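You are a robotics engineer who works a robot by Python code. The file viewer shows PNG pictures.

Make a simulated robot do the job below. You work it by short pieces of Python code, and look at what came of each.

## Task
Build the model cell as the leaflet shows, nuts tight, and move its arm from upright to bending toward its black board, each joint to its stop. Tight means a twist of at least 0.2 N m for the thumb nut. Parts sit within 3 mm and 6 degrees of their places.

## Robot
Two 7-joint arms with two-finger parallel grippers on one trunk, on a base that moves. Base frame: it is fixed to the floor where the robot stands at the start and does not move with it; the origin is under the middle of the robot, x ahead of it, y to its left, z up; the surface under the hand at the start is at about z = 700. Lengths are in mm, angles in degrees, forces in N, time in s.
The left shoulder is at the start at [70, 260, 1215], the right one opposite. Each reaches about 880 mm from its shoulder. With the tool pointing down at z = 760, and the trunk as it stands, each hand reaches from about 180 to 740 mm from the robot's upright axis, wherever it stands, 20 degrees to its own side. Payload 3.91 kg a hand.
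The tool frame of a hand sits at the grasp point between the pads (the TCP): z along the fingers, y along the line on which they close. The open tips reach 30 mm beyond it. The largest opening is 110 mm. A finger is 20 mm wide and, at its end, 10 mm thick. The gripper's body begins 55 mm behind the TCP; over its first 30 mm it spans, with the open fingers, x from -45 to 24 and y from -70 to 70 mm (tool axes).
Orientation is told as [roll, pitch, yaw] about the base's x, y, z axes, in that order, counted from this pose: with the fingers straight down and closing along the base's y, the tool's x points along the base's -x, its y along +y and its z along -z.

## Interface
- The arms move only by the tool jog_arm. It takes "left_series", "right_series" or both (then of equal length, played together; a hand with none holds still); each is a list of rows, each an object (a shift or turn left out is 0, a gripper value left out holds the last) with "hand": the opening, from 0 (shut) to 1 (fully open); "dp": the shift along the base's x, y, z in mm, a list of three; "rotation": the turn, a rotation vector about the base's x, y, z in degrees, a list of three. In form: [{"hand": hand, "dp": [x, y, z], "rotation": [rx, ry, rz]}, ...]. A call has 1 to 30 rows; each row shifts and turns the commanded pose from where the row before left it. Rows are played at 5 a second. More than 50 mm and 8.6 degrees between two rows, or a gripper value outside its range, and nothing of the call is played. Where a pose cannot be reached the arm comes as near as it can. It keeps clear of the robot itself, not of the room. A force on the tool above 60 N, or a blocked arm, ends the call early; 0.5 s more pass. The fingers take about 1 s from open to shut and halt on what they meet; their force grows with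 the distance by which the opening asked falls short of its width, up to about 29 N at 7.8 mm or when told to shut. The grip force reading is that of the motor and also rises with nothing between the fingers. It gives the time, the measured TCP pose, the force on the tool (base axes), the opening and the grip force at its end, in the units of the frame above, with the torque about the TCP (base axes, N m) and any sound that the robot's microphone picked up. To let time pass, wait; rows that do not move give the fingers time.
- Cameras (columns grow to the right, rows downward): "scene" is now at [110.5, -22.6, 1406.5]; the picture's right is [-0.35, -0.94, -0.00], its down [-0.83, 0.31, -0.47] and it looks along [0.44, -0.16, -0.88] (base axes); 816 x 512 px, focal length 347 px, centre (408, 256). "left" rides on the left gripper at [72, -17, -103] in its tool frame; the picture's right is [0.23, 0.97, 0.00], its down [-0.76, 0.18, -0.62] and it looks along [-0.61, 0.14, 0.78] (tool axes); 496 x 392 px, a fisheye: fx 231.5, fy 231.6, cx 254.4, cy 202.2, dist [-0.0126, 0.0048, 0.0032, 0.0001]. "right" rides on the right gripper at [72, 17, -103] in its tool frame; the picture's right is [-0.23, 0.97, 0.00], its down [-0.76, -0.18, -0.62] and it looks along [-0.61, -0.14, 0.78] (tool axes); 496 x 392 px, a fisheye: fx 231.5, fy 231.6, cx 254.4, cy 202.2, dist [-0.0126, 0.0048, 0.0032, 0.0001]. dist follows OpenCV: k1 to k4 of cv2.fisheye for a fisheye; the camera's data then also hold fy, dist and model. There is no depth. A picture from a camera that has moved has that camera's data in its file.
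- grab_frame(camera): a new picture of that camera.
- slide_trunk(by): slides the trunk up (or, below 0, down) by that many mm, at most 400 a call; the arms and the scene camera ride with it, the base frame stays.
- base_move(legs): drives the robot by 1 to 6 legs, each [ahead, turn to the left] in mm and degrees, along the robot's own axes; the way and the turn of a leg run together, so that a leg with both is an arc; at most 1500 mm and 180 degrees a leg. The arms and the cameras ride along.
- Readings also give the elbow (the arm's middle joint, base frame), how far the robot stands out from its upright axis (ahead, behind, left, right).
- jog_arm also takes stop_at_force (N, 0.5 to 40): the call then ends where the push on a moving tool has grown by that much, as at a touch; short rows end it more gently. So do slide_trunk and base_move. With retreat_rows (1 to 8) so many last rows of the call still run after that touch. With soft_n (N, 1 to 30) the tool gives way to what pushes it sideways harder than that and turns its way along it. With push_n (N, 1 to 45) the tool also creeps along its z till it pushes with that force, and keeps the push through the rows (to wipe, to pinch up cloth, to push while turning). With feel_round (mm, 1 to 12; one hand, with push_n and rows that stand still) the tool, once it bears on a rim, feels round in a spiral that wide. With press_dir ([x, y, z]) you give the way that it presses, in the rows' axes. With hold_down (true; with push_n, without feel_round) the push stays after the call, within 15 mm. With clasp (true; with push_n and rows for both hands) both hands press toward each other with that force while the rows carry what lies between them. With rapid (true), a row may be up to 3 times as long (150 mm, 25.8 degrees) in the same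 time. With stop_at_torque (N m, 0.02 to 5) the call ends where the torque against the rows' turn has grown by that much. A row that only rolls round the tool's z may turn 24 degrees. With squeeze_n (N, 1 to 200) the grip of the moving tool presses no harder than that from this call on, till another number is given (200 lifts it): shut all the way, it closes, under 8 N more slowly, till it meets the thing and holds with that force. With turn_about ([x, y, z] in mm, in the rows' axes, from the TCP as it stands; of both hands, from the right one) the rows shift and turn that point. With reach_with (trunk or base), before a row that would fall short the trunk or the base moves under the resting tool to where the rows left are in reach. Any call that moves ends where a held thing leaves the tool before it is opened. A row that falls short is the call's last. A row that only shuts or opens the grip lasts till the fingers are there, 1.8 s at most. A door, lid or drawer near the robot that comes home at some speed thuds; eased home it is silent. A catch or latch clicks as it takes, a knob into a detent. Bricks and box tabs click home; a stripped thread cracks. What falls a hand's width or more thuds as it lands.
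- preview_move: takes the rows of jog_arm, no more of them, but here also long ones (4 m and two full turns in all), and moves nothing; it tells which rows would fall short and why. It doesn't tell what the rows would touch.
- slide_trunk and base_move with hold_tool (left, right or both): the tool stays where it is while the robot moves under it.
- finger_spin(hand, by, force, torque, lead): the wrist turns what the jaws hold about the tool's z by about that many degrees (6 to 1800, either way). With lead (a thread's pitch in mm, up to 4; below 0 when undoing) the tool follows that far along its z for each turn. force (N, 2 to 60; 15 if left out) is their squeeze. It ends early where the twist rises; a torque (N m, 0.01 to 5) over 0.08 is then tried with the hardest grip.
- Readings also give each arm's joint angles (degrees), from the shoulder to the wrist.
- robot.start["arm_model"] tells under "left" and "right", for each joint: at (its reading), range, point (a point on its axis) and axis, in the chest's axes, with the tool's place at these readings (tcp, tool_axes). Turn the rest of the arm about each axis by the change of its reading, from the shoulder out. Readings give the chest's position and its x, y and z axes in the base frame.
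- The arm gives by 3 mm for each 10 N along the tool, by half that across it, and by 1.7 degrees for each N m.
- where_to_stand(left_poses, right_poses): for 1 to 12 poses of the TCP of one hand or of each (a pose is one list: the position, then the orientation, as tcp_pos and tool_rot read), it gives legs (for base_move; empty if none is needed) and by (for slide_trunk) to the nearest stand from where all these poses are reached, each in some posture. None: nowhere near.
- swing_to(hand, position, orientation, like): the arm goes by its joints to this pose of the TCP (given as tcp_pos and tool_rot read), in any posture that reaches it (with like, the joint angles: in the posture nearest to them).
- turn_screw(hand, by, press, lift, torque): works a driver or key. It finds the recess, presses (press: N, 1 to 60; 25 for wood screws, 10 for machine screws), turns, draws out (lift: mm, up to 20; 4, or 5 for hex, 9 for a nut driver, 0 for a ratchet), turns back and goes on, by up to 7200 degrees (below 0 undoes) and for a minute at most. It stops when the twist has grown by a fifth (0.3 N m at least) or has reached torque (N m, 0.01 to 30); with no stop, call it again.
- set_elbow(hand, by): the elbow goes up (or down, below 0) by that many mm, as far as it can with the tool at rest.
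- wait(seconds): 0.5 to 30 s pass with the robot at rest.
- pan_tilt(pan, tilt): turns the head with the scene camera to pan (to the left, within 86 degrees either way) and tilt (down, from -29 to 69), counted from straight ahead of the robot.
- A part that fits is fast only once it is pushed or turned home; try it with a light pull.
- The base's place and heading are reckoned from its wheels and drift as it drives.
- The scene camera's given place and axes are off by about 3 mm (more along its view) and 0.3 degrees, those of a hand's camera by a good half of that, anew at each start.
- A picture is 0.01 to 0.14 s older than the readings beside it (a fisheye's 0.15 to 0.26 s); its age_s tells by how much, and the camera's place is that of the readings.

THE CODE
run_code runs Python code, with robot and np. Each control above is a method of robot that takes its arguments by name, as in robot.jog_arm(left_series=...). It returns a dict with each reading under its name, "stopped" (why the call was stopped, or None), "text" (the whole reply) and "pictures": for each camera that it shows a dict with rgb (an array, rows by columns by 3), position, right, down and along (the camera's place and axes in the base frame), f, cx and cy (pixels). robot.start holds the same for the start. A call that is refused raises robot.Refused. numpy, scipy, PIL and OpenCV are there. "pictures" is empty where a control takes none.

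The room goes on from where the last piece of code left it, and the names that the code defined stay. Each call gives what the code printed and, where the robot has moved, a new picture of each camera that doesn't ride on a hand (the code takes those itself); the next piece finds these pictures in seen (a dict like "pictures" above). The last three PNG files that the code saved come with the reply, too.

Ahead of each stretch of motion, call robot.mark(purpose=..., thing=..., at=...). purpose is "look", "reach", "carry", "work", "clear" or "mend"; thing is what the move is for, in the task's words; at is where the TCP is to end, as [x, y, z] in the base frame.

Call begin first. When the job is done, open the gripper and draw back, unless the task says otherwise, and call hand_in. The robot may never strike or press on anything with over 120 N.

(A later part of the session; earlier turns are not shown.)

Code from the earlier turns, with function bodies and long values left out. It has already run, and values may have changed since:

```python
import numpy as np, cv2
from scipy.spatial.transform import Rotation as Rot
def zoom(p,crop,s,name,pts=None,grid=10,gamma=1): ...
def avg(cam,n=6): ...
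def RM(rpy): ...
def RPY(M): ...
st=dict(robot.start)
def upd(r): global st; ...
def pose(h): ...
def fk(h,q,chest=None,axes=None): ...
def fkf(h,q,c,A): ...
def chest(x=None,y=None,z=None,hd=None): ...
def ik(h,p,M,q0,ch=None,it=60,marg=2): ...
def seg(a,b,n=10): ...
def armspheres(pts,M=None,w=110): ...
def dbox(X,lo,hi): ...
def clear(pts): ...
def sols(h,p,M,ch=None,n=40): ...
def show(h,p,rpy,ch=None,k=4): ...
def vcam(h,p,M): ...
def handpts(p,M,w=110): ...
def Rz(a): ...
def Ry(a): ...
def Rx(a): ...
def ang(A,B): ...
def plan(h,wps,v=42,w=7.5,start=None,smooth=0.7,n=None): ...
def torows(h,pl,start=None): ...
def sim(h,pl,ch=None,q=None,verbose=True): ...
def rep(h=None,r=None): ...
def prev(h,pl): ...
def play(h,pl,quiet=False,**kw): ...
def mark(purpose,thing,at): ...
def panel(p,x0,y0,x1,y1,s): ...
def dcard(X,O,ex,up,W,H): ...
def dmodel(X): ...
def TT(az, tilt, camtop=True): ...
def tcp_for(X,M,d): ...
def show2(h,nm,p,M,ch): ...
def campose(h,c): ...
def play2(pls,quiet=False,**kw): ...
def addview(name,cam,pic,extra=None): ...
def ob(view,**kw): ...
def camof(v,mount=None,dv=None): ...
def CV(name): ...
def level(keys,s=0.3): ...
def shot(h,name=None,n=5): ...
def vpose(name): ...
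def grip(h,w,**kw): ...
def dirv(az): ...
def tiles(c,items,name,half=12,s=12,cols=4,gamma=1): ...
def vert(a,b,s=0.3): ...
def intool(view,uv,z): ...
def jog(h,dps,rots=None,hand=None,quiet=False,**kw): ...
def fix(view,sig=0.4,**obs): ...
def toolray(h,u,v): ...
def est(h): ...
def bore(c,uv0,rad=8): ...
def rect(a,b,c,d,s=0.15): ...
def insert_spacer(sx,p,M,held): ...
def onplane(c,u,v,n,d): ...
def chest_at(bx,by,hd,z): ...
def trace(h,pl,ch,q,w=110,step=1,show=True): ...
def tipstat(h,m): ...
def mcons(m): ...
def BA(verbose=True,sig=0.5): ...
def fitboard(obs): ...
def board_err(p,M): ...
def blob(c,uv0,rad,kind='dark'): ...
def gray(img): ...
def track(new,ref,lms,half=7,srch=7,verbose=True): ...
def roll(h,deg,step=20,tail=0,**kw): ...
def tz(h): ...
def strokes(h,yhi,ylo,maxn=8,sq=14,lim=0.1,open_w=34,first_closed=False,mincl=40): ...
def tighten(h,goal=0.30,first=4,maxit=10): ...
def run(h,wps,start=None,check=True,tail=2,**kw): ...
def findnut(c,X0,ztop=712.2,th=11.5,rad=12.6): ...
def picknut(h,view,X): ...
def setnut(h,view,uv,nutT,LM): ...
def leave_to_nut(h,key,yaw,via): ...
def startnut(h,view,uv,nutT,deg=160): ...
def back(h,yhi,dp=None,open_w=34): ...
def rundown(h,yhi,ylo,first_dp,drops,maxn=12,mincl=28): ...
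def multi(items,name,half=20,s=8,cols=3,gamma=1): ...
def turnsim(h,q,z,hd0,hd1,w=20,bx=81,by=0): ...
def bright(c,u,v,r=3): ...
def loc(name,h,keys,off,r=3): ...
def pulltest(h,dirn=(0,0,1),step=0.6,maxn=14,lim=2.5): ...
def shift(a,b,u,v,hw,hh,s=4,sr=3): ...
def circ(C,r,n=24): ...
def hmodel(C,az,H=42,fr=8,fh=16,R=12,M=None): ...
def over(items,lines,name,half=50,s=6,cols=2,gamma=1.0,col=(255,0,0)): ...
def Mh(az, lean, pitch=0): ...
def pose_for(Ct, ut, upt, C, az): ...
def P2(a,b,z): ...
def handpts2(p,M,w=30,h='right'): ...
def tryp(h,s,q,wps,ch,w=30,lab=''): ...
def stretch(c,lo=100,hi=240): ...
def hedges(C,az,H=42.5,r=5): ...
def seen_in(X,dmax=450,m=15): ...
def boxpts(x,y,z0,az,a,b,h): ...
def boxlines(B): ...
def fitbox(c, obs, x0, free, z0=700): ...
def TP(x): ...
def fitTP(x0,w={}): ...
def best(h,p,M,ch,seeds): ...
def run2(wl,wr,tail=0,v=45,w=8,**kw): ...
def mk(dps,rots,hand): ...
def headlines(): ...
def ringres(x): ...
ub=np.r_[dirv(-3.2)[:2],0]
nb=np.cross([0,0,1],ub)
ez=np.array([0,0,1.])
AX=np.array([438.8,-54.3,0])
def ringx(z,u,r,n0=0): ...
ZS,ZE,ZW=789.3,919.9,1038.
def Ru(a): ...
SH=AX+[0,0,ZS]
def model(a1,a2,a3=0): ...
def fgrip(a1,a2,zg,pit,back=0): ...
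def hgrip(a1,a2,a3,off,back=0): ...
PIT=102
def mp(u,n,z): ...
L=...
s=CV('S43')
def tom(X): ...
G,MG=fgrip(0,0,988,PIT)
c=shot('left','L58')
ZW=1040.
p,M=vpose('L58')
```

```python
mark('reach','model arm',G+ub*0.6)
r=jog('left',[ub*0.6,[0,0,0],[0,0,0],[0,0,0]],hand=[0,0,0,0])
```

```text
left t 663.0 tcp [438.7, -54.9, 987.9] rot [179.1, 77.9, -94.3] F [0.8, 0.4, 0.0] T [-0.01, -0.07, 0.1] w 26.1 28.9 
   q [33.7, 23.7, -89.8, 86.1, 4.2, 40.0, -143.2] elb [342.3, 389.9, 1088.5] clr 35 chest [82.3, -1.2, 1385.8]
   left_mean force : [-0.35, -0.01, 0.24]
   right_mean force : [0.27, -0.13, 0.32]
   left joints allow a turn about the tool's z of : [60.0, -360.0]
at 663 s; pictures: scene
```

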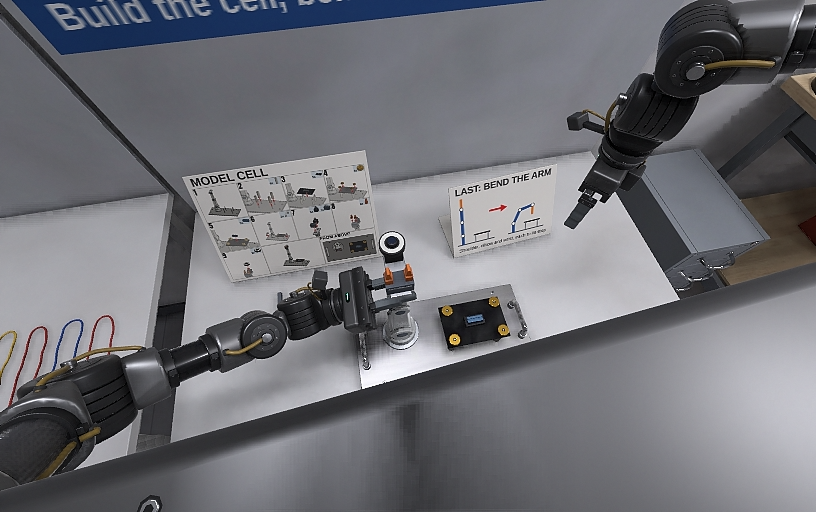

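```python
cmd={'left':(G+ub*0.6,MG.copy())}
def arcrows(h,C,das,extra=None):
    p,M=cmd[h];rows=[]
    for i,da in enumerate(das):
        R=Ru(da);q=C+R@(p-C)
        if extra is not None:q=q+np.array(extra)/len(das)
        rows.append({'dp':[float(x) for x in q-p],'rotation':[float(x) for x in ub*da]});p=q;M=R@M
    return rows,(p,M)
def torq(h,J,F=None):
    p,M=pose(h);F=np.array(st[h+'_force'] if F is None else F,float);T=np.array(st[h+'_ft_torque'],float)
    return [round(float(-ub@(T+np.cross((p-j)/1000,F))),2) for j in J]
def hang(h,Mref): return float(Rot.from_matrix(pose(h)[1]@Mref.T).as_rotvec(degrees=True)@ub)
Mg0=est('left')[1];pg0=est('left')[0]
rows,end=arcrows('left',SH,[1.5]*10)
mark('work','model arm: shoulder',fgrip(25,0,988,PIT)[0])
r=upd(robot.jog_arm(left_series=rows,stop_at_force=10));rep('left',r)
if not r['stopped']:cmd['left']=end
a=hang('left',Mg0);E,W,P=model(a,0);p,_=pose('left')
print('hand angle',a,'pos angle',np.degrees(np.arctan2(-(p-SH)@nb,(p-SH)[2])),'rad',np.linalg.norm(tom(p)[1:]-[0,ZS]),'torques',torq('left',[SH,E]))
```

```text
left t 665.6 tcp [437.3, -104.2, 981.6] rot [0.8, 87.0, 87.9] F [-3.6, 4.3, 2.2] T [0.12, 0.07, 0.31] w 26.1 28.8 
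   q [39.5, 20.4, -93.1, 92.0, -2.2, 18.3, -142.3] elb [378.5, 366.3, 1101.7] clr -10 chest [81.1, 0.5, 1386.2]
   left joints allow a turn about the tool's z of : [50.0, -350.0]
hand angle 15.02401664143656 pos angle 14.548516940972641 rad 198.67030852359684 torques [0.78, 0.19]
at 666 s; pictures: scene
```

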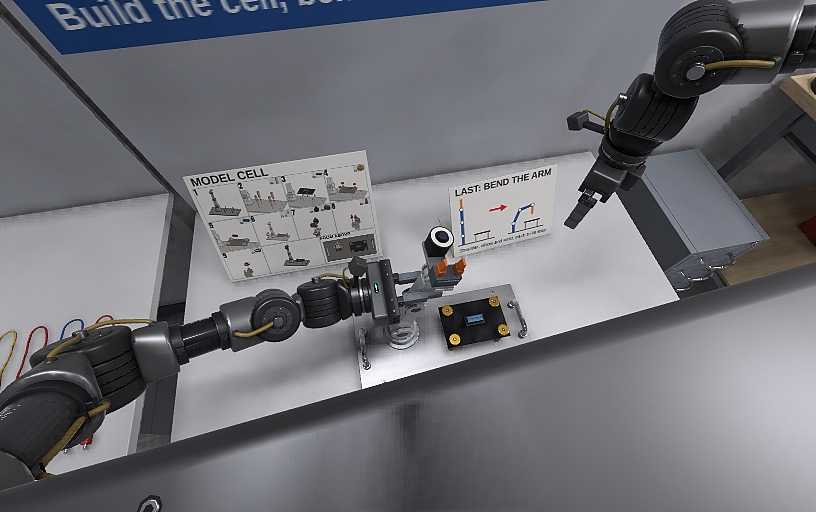

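```python
def comply(h,rows,k=1.0,F=None):
    """spread a small correction that relieves side force and side torque over the rows"""
    F=np.array(st[h+'_force'] if F is None else F,float);T=np.array(st[h+'_ft_torque'],float)
    d=ub*(F@ub)*0.15*k;w=(T-ub*(T@ub))*1.5*k;n=min(4,len(rows))
    for r_ in rows[:n]:
        r_['dp']=[float(x) for x in np.array(r_['dp'])+d/n];r_['rotation']=[float(x) for x in np.array(r_['rotation'])+w/n]
    return d,w
rows,end=arcrows('left',SH,[1.0]*17)
print(comply('left',rows))
r=upd(robot.jog_arm(left_series=rows,stop_at_force=4.5));rep('left',r)
a=hang('left',Mg0);E,W,P=model(a,0);p,_=pose('left')
print('hand angle',a,'pos angle',np.degrees(np.arctan2(-(p-SH)@nb,(p-SH)[2])),'rad',np.linalg.norm(tom(p)[1:]-[0,ZS]),'torques',torq('left',[SH,E]))
addview('S44','scene',avg('scene',5));zoom(CV('S44'),(340,215,540,385),6,'o3.png')
```

```text
(array([-0.57,  0.03, -0.  ]), array([0.01, 0.11, 0.46]))
left t 667.2 tcp [436.0, -118.5, 976.7] rot [0.2, 82.4, 87.3] F [0.4, -5.4, -0.8] T [0.21, 0.0, -0.07] w 26.1 28.4 
   q [40.9, 18.9, -93.8, 93.0, -4.2, 12.6, -141.5] elb [386.5, 358.3, 1104.3] clr -24 chest [81.1, -0.5, 1385.1]
STOPPED stopped in row 5 (left hand): the force on the tool changed by as much as was asked; the commanded pose now lies on the row's line, as far along as the tool got
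   left joints allow a turn about the tool's z of : [50.0, -350.0]
   stopped in row 5 (left hand) : the force on the tool changed by as much as was asked; the commanded pose now lies on the row's line, as far along as the tool got
hand angle 19.624281605388614 pos angle 18.925949031671493 rad 198.11011808631804 torques [-1.27, -0.57]
at 667 s; pictures: scene, o3.png
```

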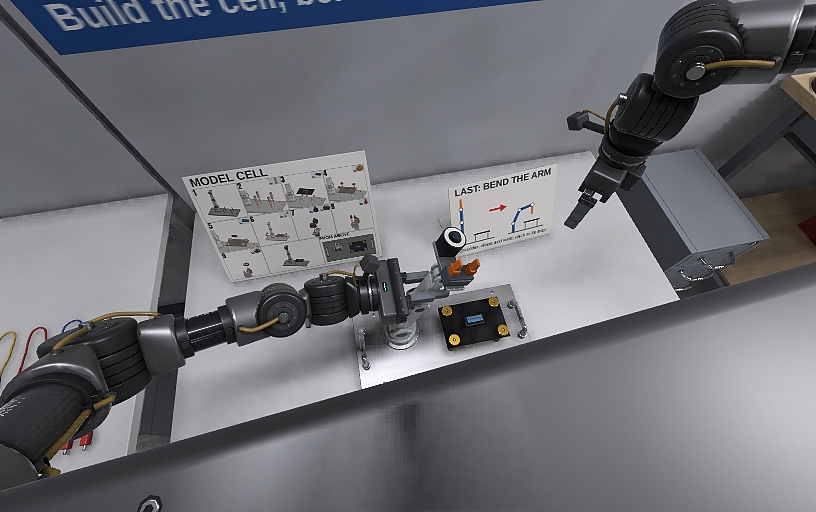

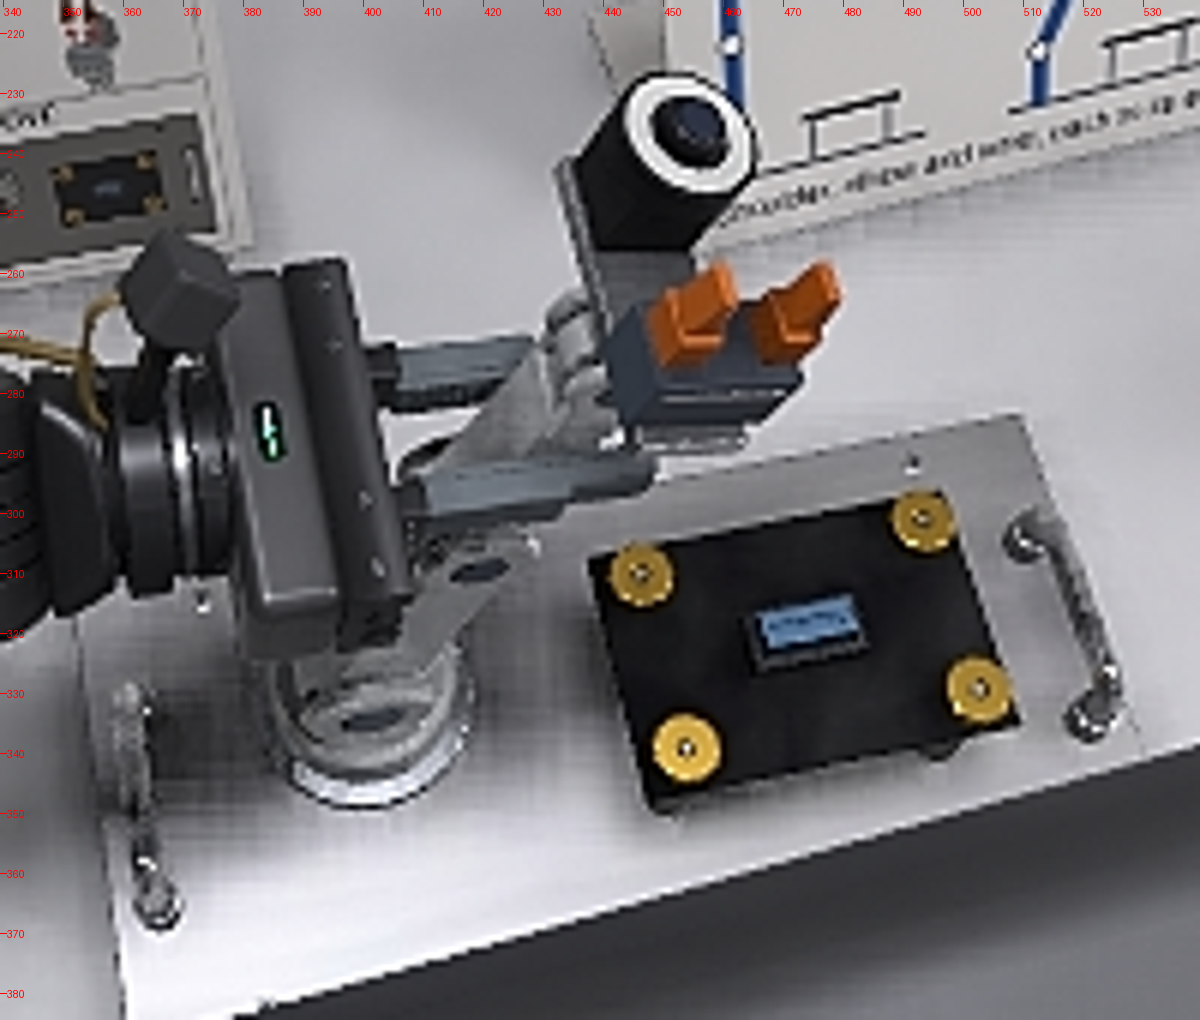

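```python
cmd['left']=est('left')
rows,end=arcrows('left',SH,[1.0]*12)
r=upd(robot.jog_arm(left_series=rows,stop_at_force=15));rep('left',r)
def show(h='left'):
    a=hang('left',Mg0);p,_=pose('left');E,W,P=model(a,0)
    print('hand angle %.1f pos angle %.1f rad %.1f'%(a,np.degrees(np.arctan2(-(p-SH)@nb,(p-SH)[2])),np.linalg.norm(tom(p)[1:]-[0,ZS])),'torques',torq('left',[SH,E]))
show()
addview('S45','scene',avg('scene',5));zoom(CV('S45'),(340,215,540,385),6,'o3.png')
```

```text
left t 670.0 tcp [433.8, -147.9, 962.9] rot [-0.1, 70.2, 86.9] F [2.1, 10.4, 7.9] T [0.45, 0.09, -0.25] w 26.1 29.5 
   q [45.2, 13.6, -95.5, 93.6, -11.1, -1.8, -137.1] elb [413.1, 322.0, 1119.0] clr -44 chest [82.9, 0.3, 1384.1]
   left joints allow a turn about the tool's z of : [60.0, -340.0]
hand angle 31.8 pos angle 28.4 rad 197.3 torques [2.12, 0.41]
at 670 s; pictures: scene, o3.png
```

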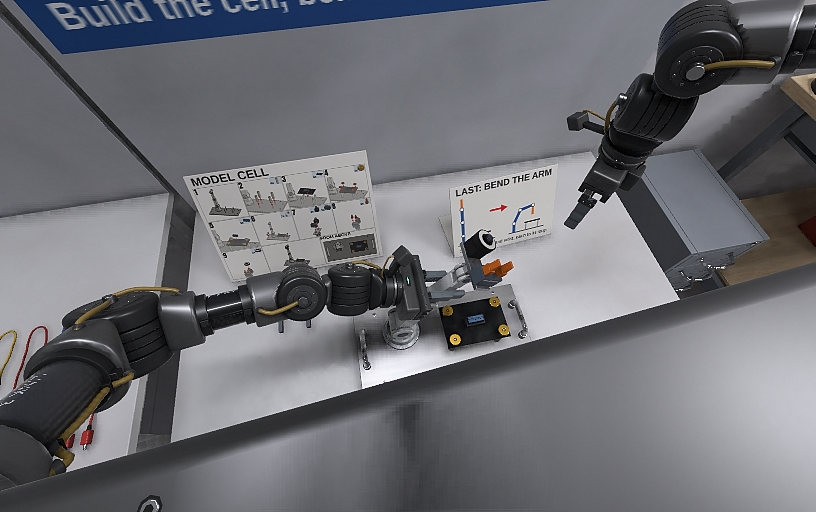

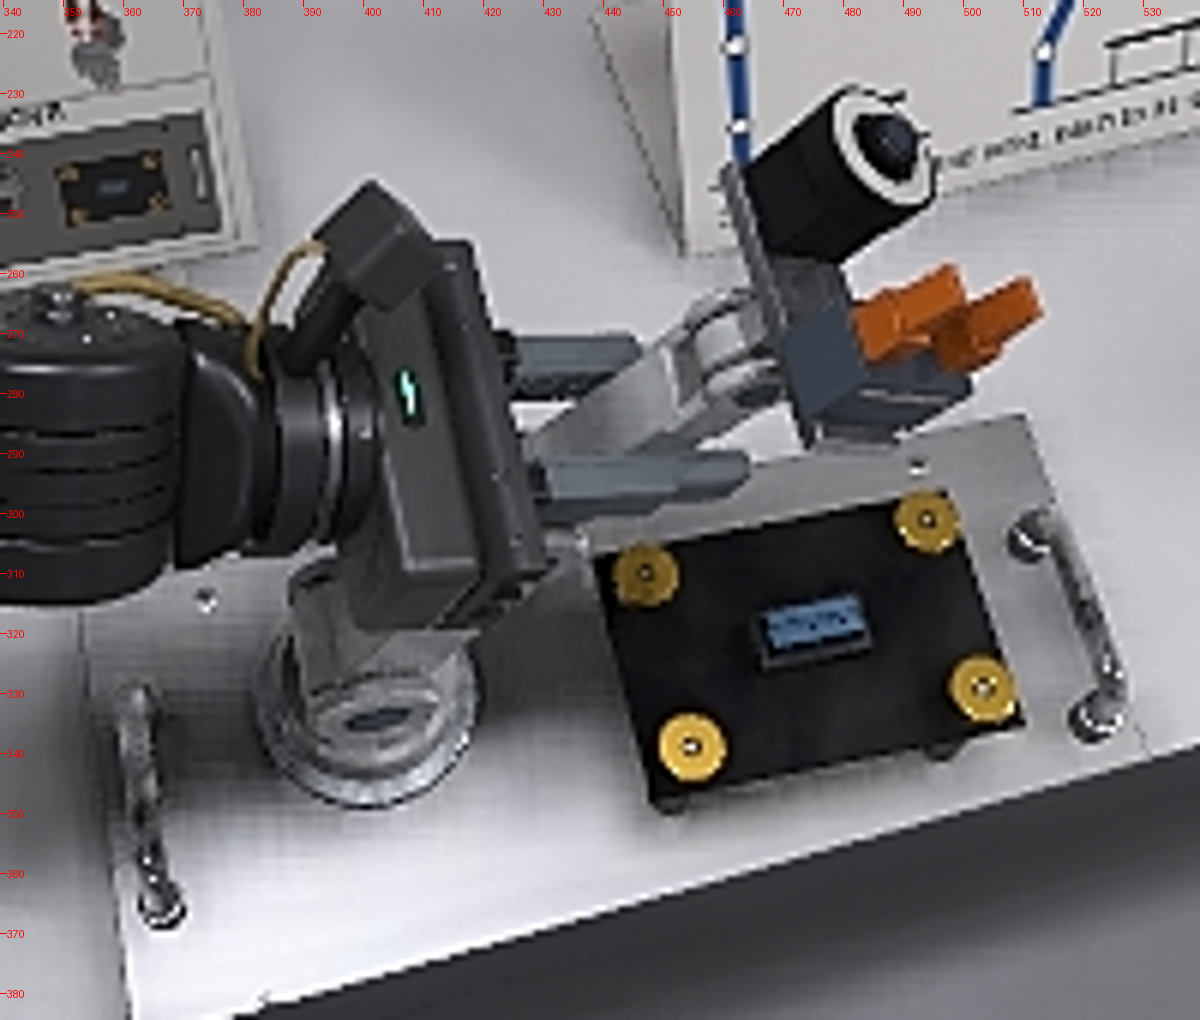

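```python
cmd['left']=end
E25=model(25,0)[0]
def polar(p,C): d=tom(p)-tom(C);return round(float(np.degrees(np.arctan2(-d[1],d[2]))),1),round(float(np.hypot(d[1],d[2])),1),round(float(d[0]),1)
print('cmd',polar(end[0],E25),'meas',polar(est('left')[0],E25))
rows,end=arcrows('left',E25,[3.0]*10)
for r_ in rows[:5]: r_['rotation']=[float(x) for x in np.array(r_['rotation'])+ub*0.7]
end=(end[0],Ru(3.5)@end[1])
print(comply('left',rows,0.7))
mark('work','model arm: elbow',fgrip(25,55,988,PIT)[0])
print(robot.preview_move(left_series=rows)['text'])
r=upd(robot.jog_arm(left_series=rows,stop_at_force=16));rep('left',r)
print('hand',hang('left',Mg0),'pos',polar(est('left')[0],E25),'torques',torq('left',[SH,E25]))
addview('S46','scene',avg('scene',5));zoom(CV('S46'),(340,215,540,385),6,'o3.png')
```

```text
cmd (41.3, 69.8, 0.8) meas (34.7, 67.8, 0.2)
(array([ 0.16, -0.01,  0.  ]), array([ 0.01,  0.12, -0.26]))
every row is in reach
left t 672.4 tcp [432.8, -172.5, 933.0] rot [0.0, 37.2, 87.1] F [1.7, 4.2, 7.2] T [0.27, 0.07, -0.07] w 26.1 29.2 
   q [57.4, -1.8, -98.8, 89.4, -40.6, -24.0, -112.6] elb [462.8, 225.0, 1177.3] clr -48 chest [81.8, 0.4, 1385.1]
   left joints allow a turn about the tool's z of : [90.0, -190.0]
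hand 64.8242168272331 pos (67.8, 68.4, 1.0) torques [1.2, 0.3]
at 672 s; pictures: scene, o3.png
```

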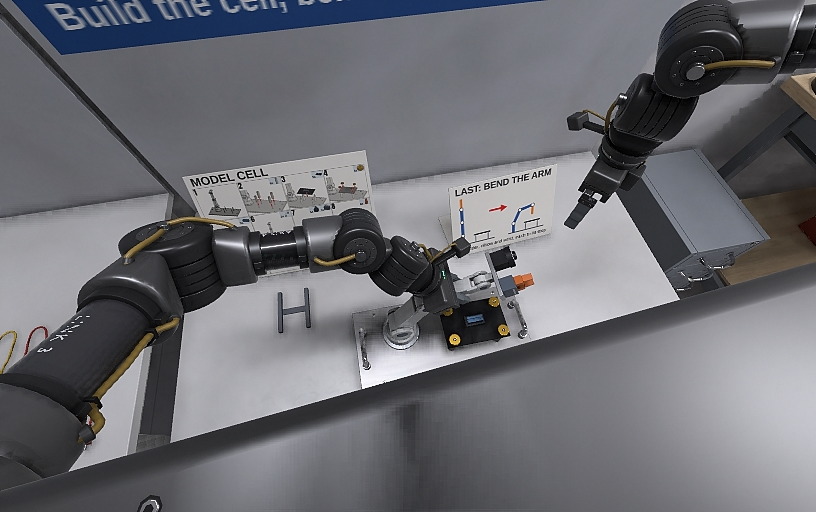

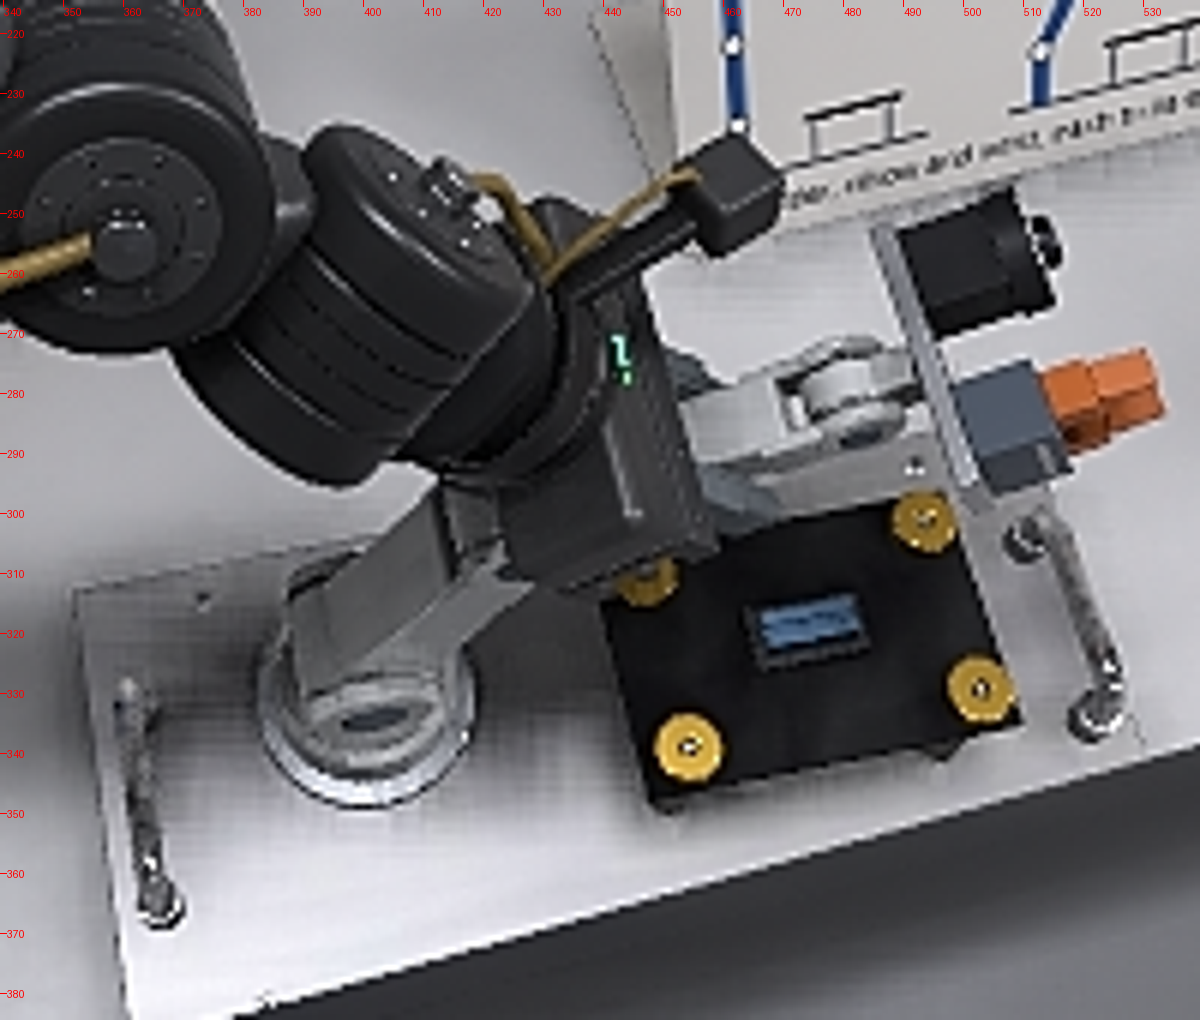

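```python
cmd['left']=end
rows,end=arcrows('left',E25,[3,3,3,2,2,1,1]);rows+=[{},{}]
print(robot.preview_move(left_series=rows)['text'])
r=upd(robot.jog_arm(left_series=rows,stop_at_force=22));rep('left',r)
print('hand',hang('left',Mg0),'cmd',polar(end[0],E25),'pos',polar(est('left')[0],E25),'torques',torq('left',[SH,E25]))
addview('S47','scene',avg('scene',5));zoom(CV('S47'),(340,215,540,385),6,'o3.png')
c=shot('left','L59');zoom(c,(100,0,400,300),3,'l.png',grid=20)
```

```text
every row is in reach
left t 674.4 tcp [433.4, -176.5, 919.3] rot [0.0, 23.5, 87.0] F [2.6, 2.7, 10.6] T [-0.39, 0.23, -0.01] w 26.1 29.1 
   q [60.7, -11.5, -100.4, 80.3, -55.0, -24.5, -103.1] elb [465.3, 156.3, 1200.7] clr -43 chest [81.8, 0.5, 1384.7]
   left_mean force : [3.75, 3.16, 11.55]
   right_mean force : [0.25, -0.46, 0.14]
   left joints allow a turn about the tool's z of : [90.0, -150.0]
hand 78.52396377594138 cmd (86.3, 69.8, 0.8) pos (80.4, 68.8, 1.5) torques [2.07, 1.15]
at 674 s; pictures: scene, o3.png, l.png
```

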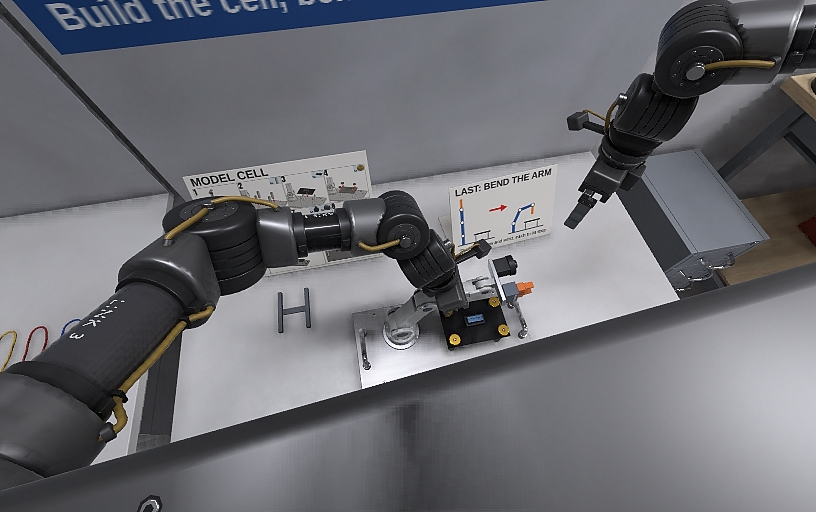

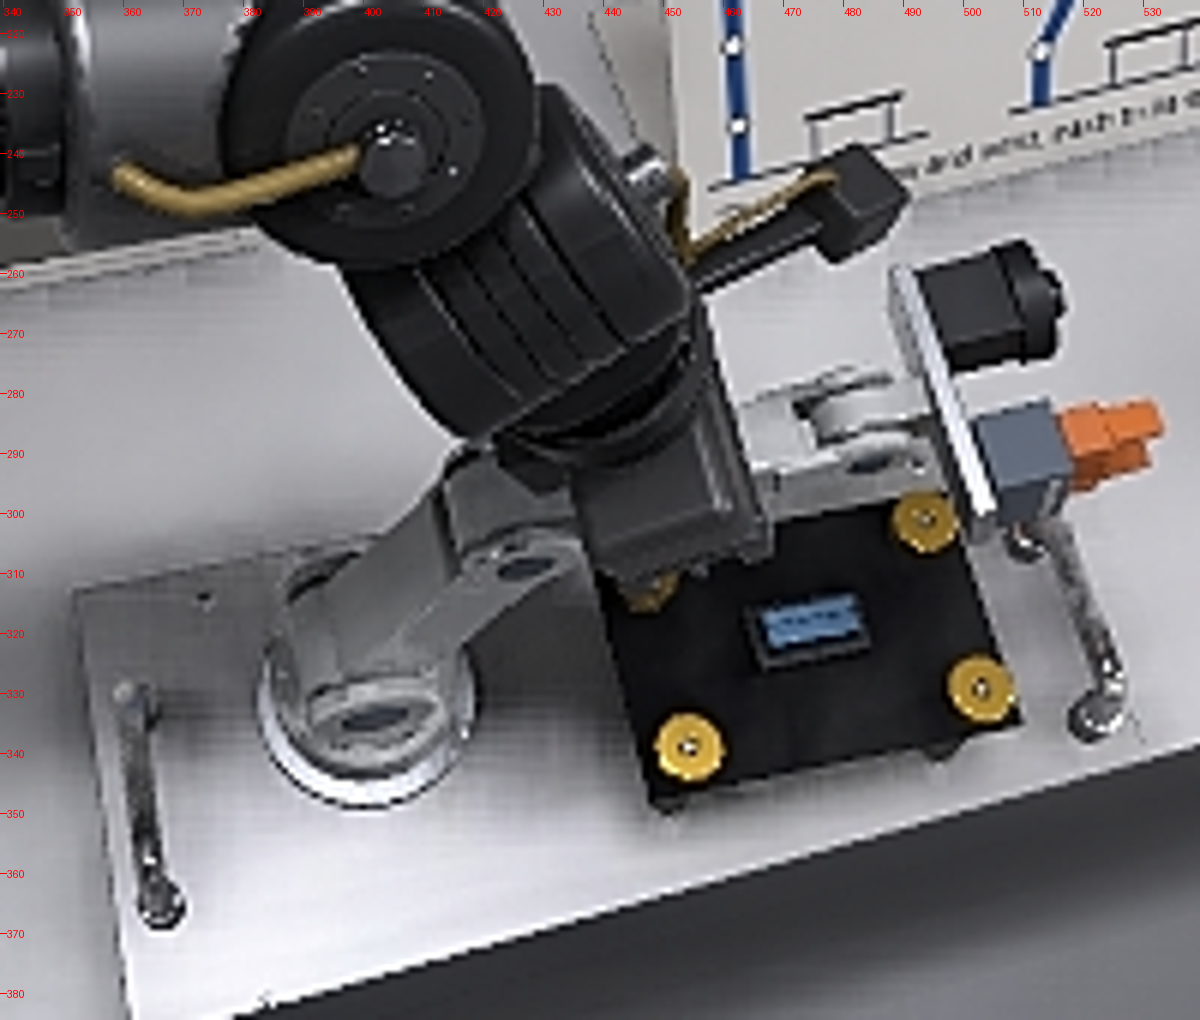

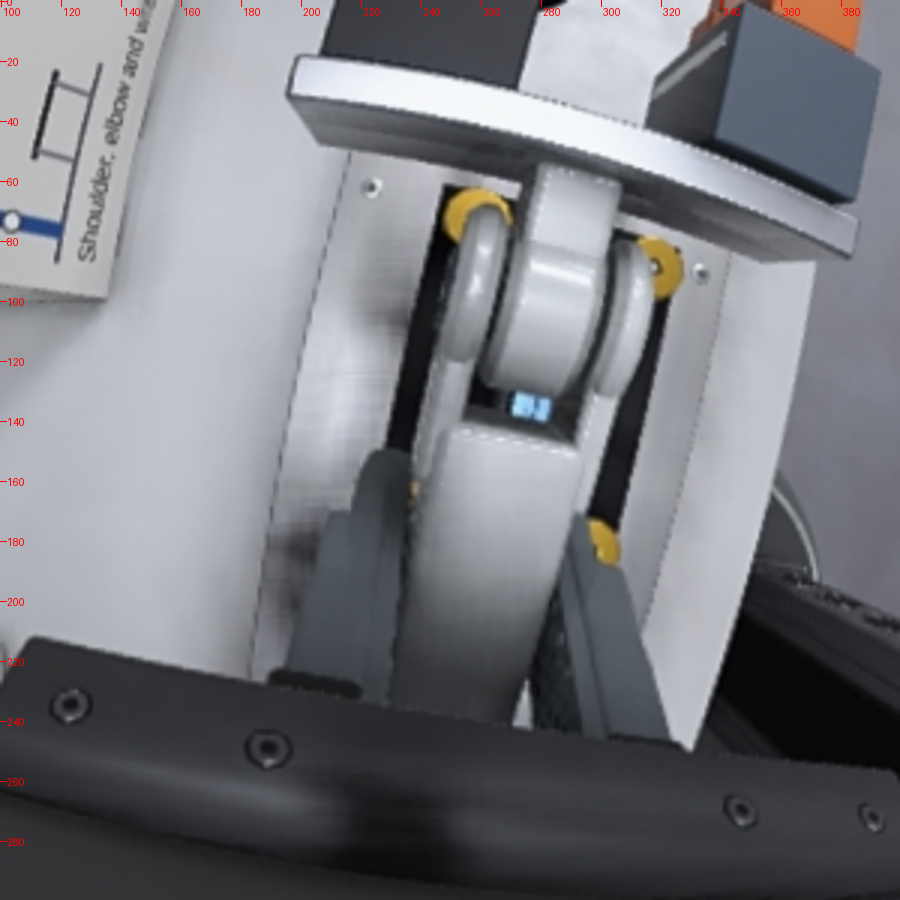

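```python
s=CV('S47')
def capfit(s,obs):
    out={}
    for lab,uv,u in obs:
        out[lab]=tom(onplane(s,*uv,ub,ub@AX+u));print(lab,out[lab].round(1))
    return out
def ringc(C,u,r):
    a=np.linspace(0,2*np.pi,25);return C+ub*u+nb[None]*(r*np.cos(a))[:,None]+ez[None]*(r*np.sin(a))[:,None]
def plate_lines(a1,a2,a3):
    E,W,P=model(a1,a2,a3);R=Ru(a1+a2+a3);L=[]
    f=lambda u,n,z:W+R@(ub*u+nb*n+ez*(z-ZW))
    for z in (1065.4,1071.4):L.append([f(u,n,z) for u,n in((45.4,16.5),(-45.4,16.5),(-45.4,-16.5),(45.4,-16.5),(45.4,16.5))])
    for z in (1099,1111):L.append([f(28.2+20*np.cos(t),20*np.sin(t),z) for t in np.linspace(0,2*np.pi,25)])
    for z in (1071.4,1096.4):L.append([f(-28+u,n,z) for u,n in((12.8,21.8),(-12.8,21.8),(-12.8,-21.8),(12.8,-21.8),(12.8,21.8))])
    return L+[ringc(SH,-30,12),ringc(E,-21,9),ringc(W,-16,7)]
over([('S47',(460,295)),('S43',(400,290))][:1],plate_lines(25,55,0),'o1.png',half=80,s=7,cols=1)
over([('S43',(400,290))],plate_lines(0,0,0),'o2.png',half=64,s=7,cols=1)
p,M=est('left');q=np.array(st['left_joint angles'],float);ch=chest()
wl=[(p-M[:,2]*70,M,50,30),(np.array([435,20,1050.]),Mh(-90,0,40),50),(np.array([420,170,1040.]),Mh(-80,0,45),50)]
pl=plan('left',wl,start=(p,M,50))
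for p_,M_,g in pl:
    q,e,pts=ik('left',p_,M_,q,ch);print(p_.round(),M_[:,2].round(2),q.round(),'e%.1f'%e,pts[3].round())
```

```text
[ 434. -174.  927.] [-0.02 -0.4  -0.92] [  62.  -11. -100.   82.  -56.  -25. -102.] e0.0 [ 468.  164. 1206.]
[ 434. -165.  946.] [-0.02 -0.4  -0.92] [ 63. -10. -98.  86. -59. -25. -99.] e0.0 [ 475.  172. 1215.]
[ 434. -152.  970.] [-0.02 -0.4  -0.92] [ 65.  -7. -96.  92. -62. -25. -95.] e0.0 [ 485.  187. 1227.]
[ 435. -128.  989.] [-0.02 -0.43 -0.9 ] [ 66.  -3. -94.  99. -63. -25. -92.] e0.0 [ 492.  217. 1232.]
[ 435.  -94. 1005.] [-0.01 -0.48 -0.88] [ 67.   4. -93. 108. -62. -26. -92.] e0.0 [ 495.  264. 1232.]
[ 435.  -59. 1019.] [-0.01 -0.53 -0.85] [ 66.  12. -91. 115. -59. -26. -93.] e0.0 [ 491.  314. 1231.]
[ 435.  -22. 1033.] [-0.01 -0.59 -0.81] [ 65.  20. -89. 121. -57. -25. -96.] e0.0 [ 479.  367. 1232.]
[ 434.   16. 1044.] [ 0.01 -0.63 -0.78] [ 64.  28. -87. 127. -53. -24. -99.] e0.0 [ 459.  418. 1233.]
[ 432.   53. 1047.] [ 0.03 -0.66 -0.76] [  62.   36.  -86.  130.  -50.  -23. -103.] e0.0 [ 432.  463. 1233.]
[ 428.   92. 1045.] [ 0.06 -0.67 -0.74] [  59.   44.  -85.  133.  -47.  -22. -108.] e0.0 [ 396.  507. 1236.]
[ 424.  129. 1043.] [ 0.09 -0.68 -0.72] [  56.   52.  -84.  134.  -43.  -19. -113.] e0.0 [ 359.  543. 1242.]
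[ 421.  158. 1041.] [ 0.11 -0.69 -0.71] [  53.   58.  -83.  135.  -39.  -17. -117.] e0.0 [ 328.  569. 1251.]
[ 420.  170. 1040.] [ 0.12 -0.7  -0.71] [  52.   60.  -83.  135.  -38.  -16. -119.] e0.0 [ 315.  578. 1256.]
at 674 s; pictures: o1.png, o2.png
```

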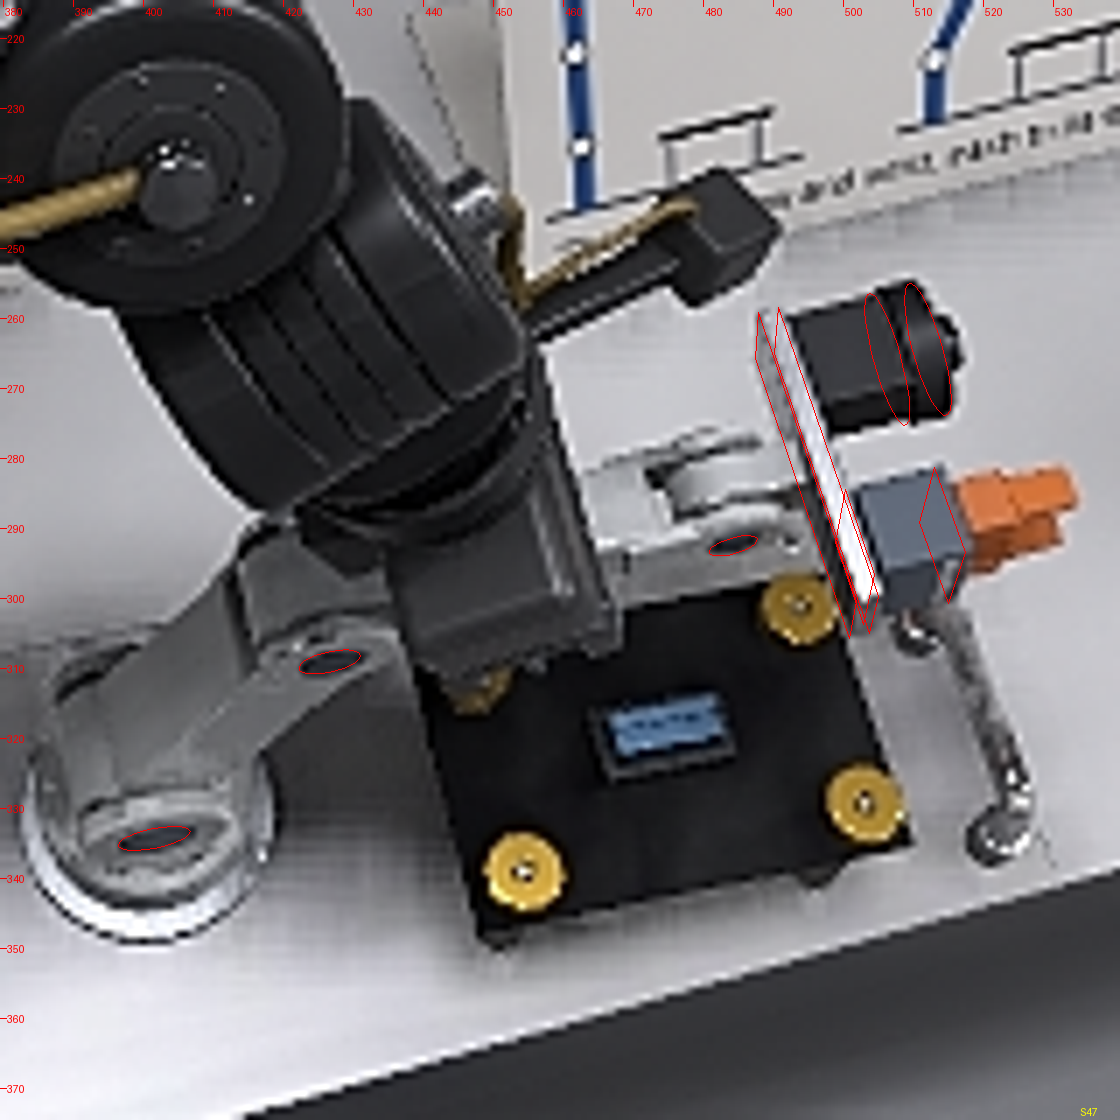

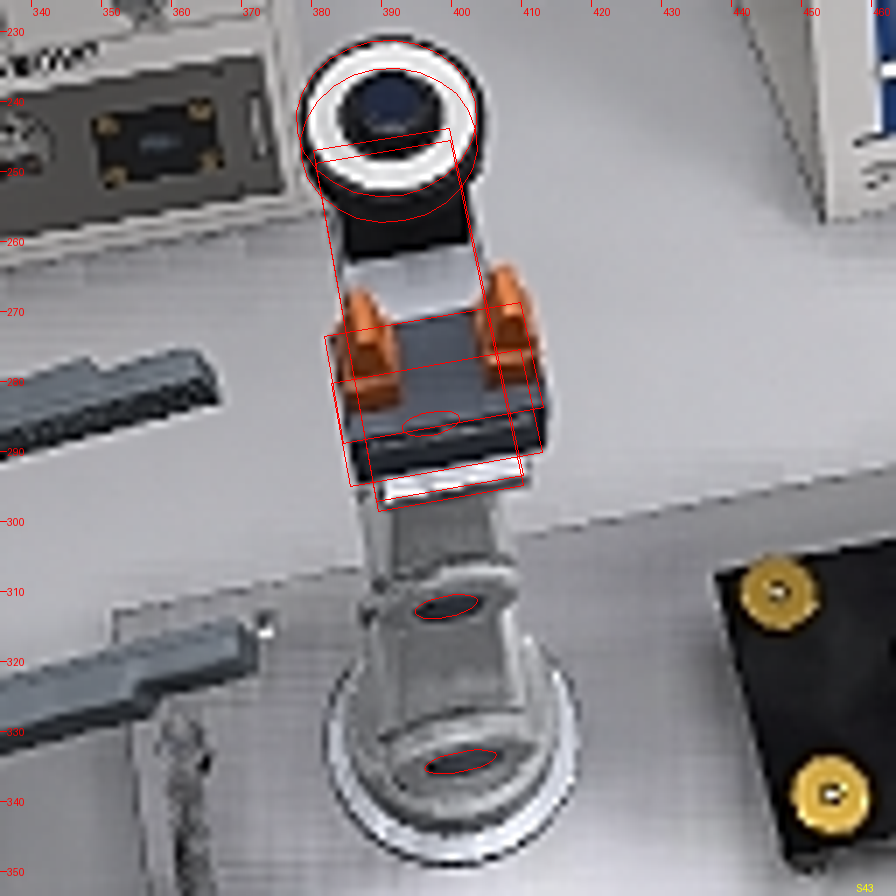

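```python
OFF=-10
def hgrip(a1,a2,a3,off=OFF,dz=-3):
    E,W,P=model(a1,a2,a3);R=Ru(a1+a2+a3);M=R@Mh(86.8,0,-90+off);return W+R@ez*(1068.4+dz-ZW),M
H,MH=hgrip(25,55,0);pre=H-MH[:,2]*78+ub*1.0
sr=est('right');plr=plan('right',[(pre,MH,110)],start=(sr[0],sr[1],100),v=36,w=7)
rr=[{}]*5+torows('right',plr,sr)
pl=plan('left',wl[:2]+[(np.array([420,150,1040.]),Mh(-80,0,45),50)],start=(p,M,50));rl=torows('left',pl,(p,M))
n=max(len(rr),len(rl))+2;rr+=[{}]*(n-len(rr));rl+=[{}]*(n-len(rl))
t=robot.preview_move(left_series=rl,right_series=rr)['text'];print(n,t)
if t=='every row is in reach':
    mark('clear','model arm',[420,150,1040])
    r=jog('left',[-M[:,2]*2.0-ub*(-0.4),[0,0,0],[0,0,0]],rots=[-ub*0.5,[0,0,0],[0,0,0]],hand=[None,50,50],quiet=True)
    print(st['left_grip_width'],st['left_force'])
    mark('reach','model arm: wrist',pre)
    r=upd(robot.jog_arm(left_series=rl,right_series=rr));rep(None,r)
    c=shot('right','R67');zoom(c,(0,0,496,392),2.5,'r.png',grid=20)
    addview('S48','scene',avg('scene',5))
```

```text
17 every row is in reach
49.8 [0.5, 1.4, 0.0]
left t 678.8 tcp [419.2, 150.2, 1035.4] rot [0.1, 44.6, 99.8] F [-1.0, -0.4, -0.2] T [-0.01, 0.0, -0.03] w 49.8 0.1 
   q [52.6, 56.8, -83.7, 134.9, -38.4, -18.8, -116.9] elb [331.4, 562.4, 1243.8] clr 216 chest [82.0, -1.2, 1382.9]
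right t 678.8 tcp [429.9, -226.3, 1005.6] rot [0.1, -19.6, -93.3] F [0.2, -0.3, -0.3] T [0.02, 0.04, -0.04] w 107.6 0.0 
   q [93.5, 11.0, -129.7, 128.8, -74.0, -11.3, -60.5] elb [533.4, -300.1, 1388.0] clr 53 chest [82.0, -1.2, 1382.9]
   left_mean force : [-0.25, -0.36, 0.17]
   right_mean force : [0.13, -0.03, 0.3]
   left joints allow a turn about the tool's z of : [50.0, -290.0]
   right joints allow a turn about the tool's z of : [230.0, -110.0]
at 679 s; pictures: scene, r.png
```

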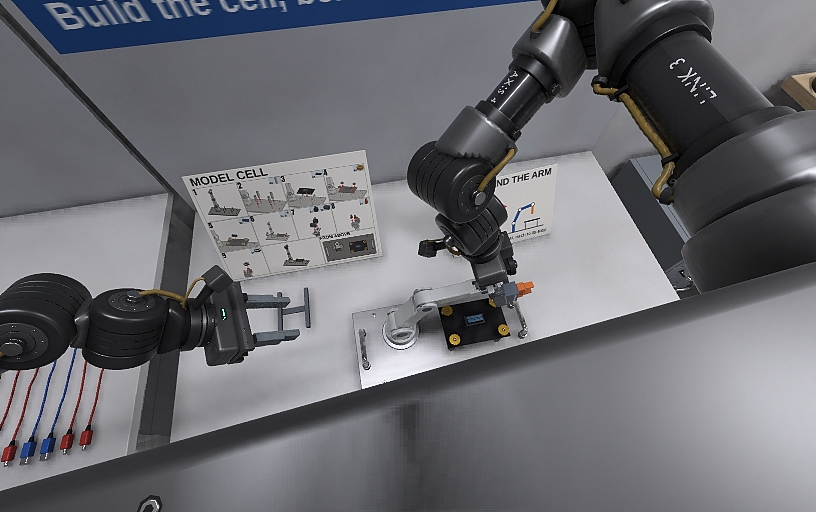

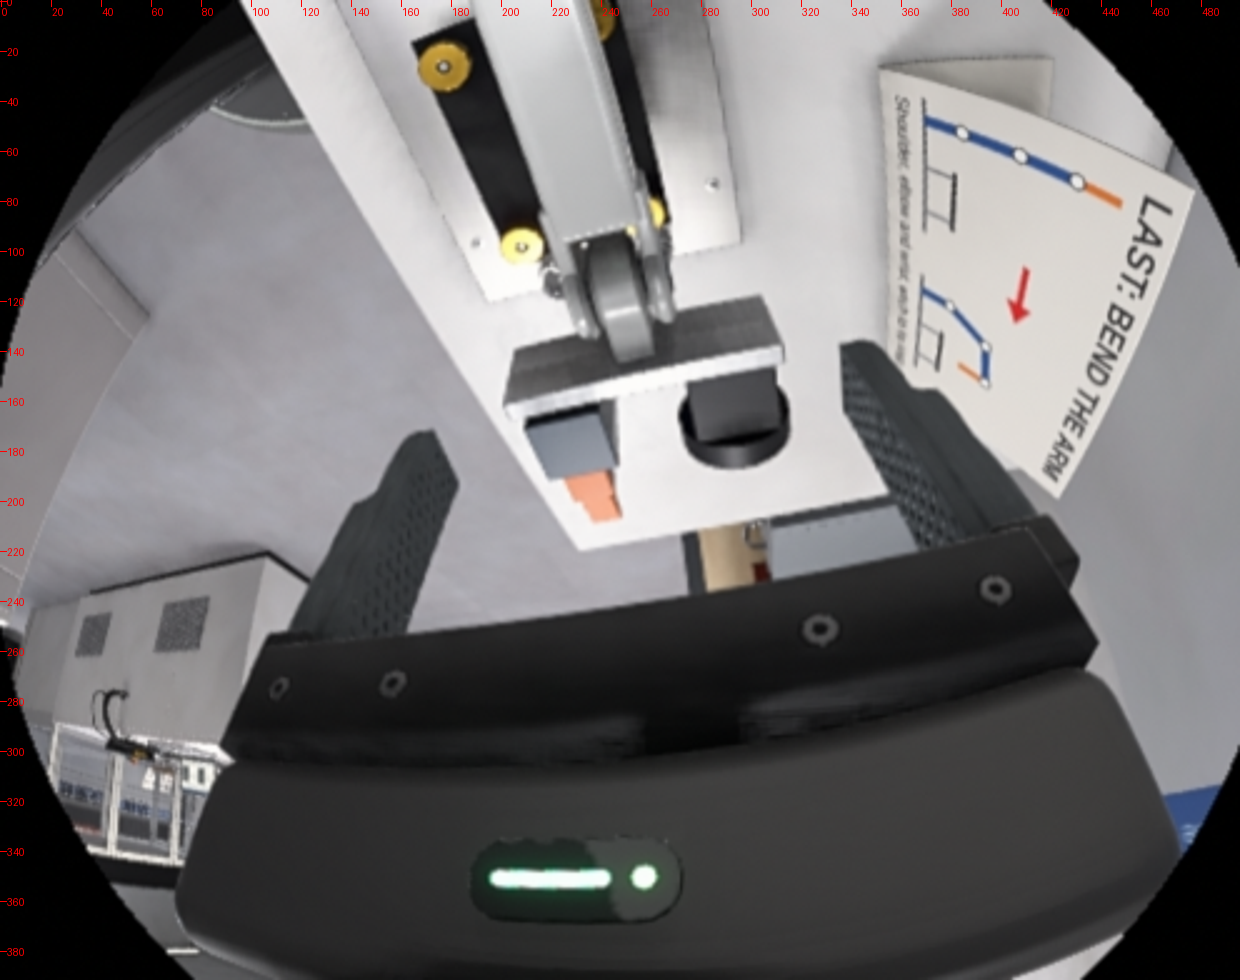

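```python
over([('R67',(258,140))],plate_lines(25,55,0),'o1.png',half=72,s=8,cols=1)
over([('S48',(460,300))],plate_lines(25,55,0),'o2.png',half=80,s=7,cols=1)
```

```text
at 679 s; pictures: o1.png, o2.png
```

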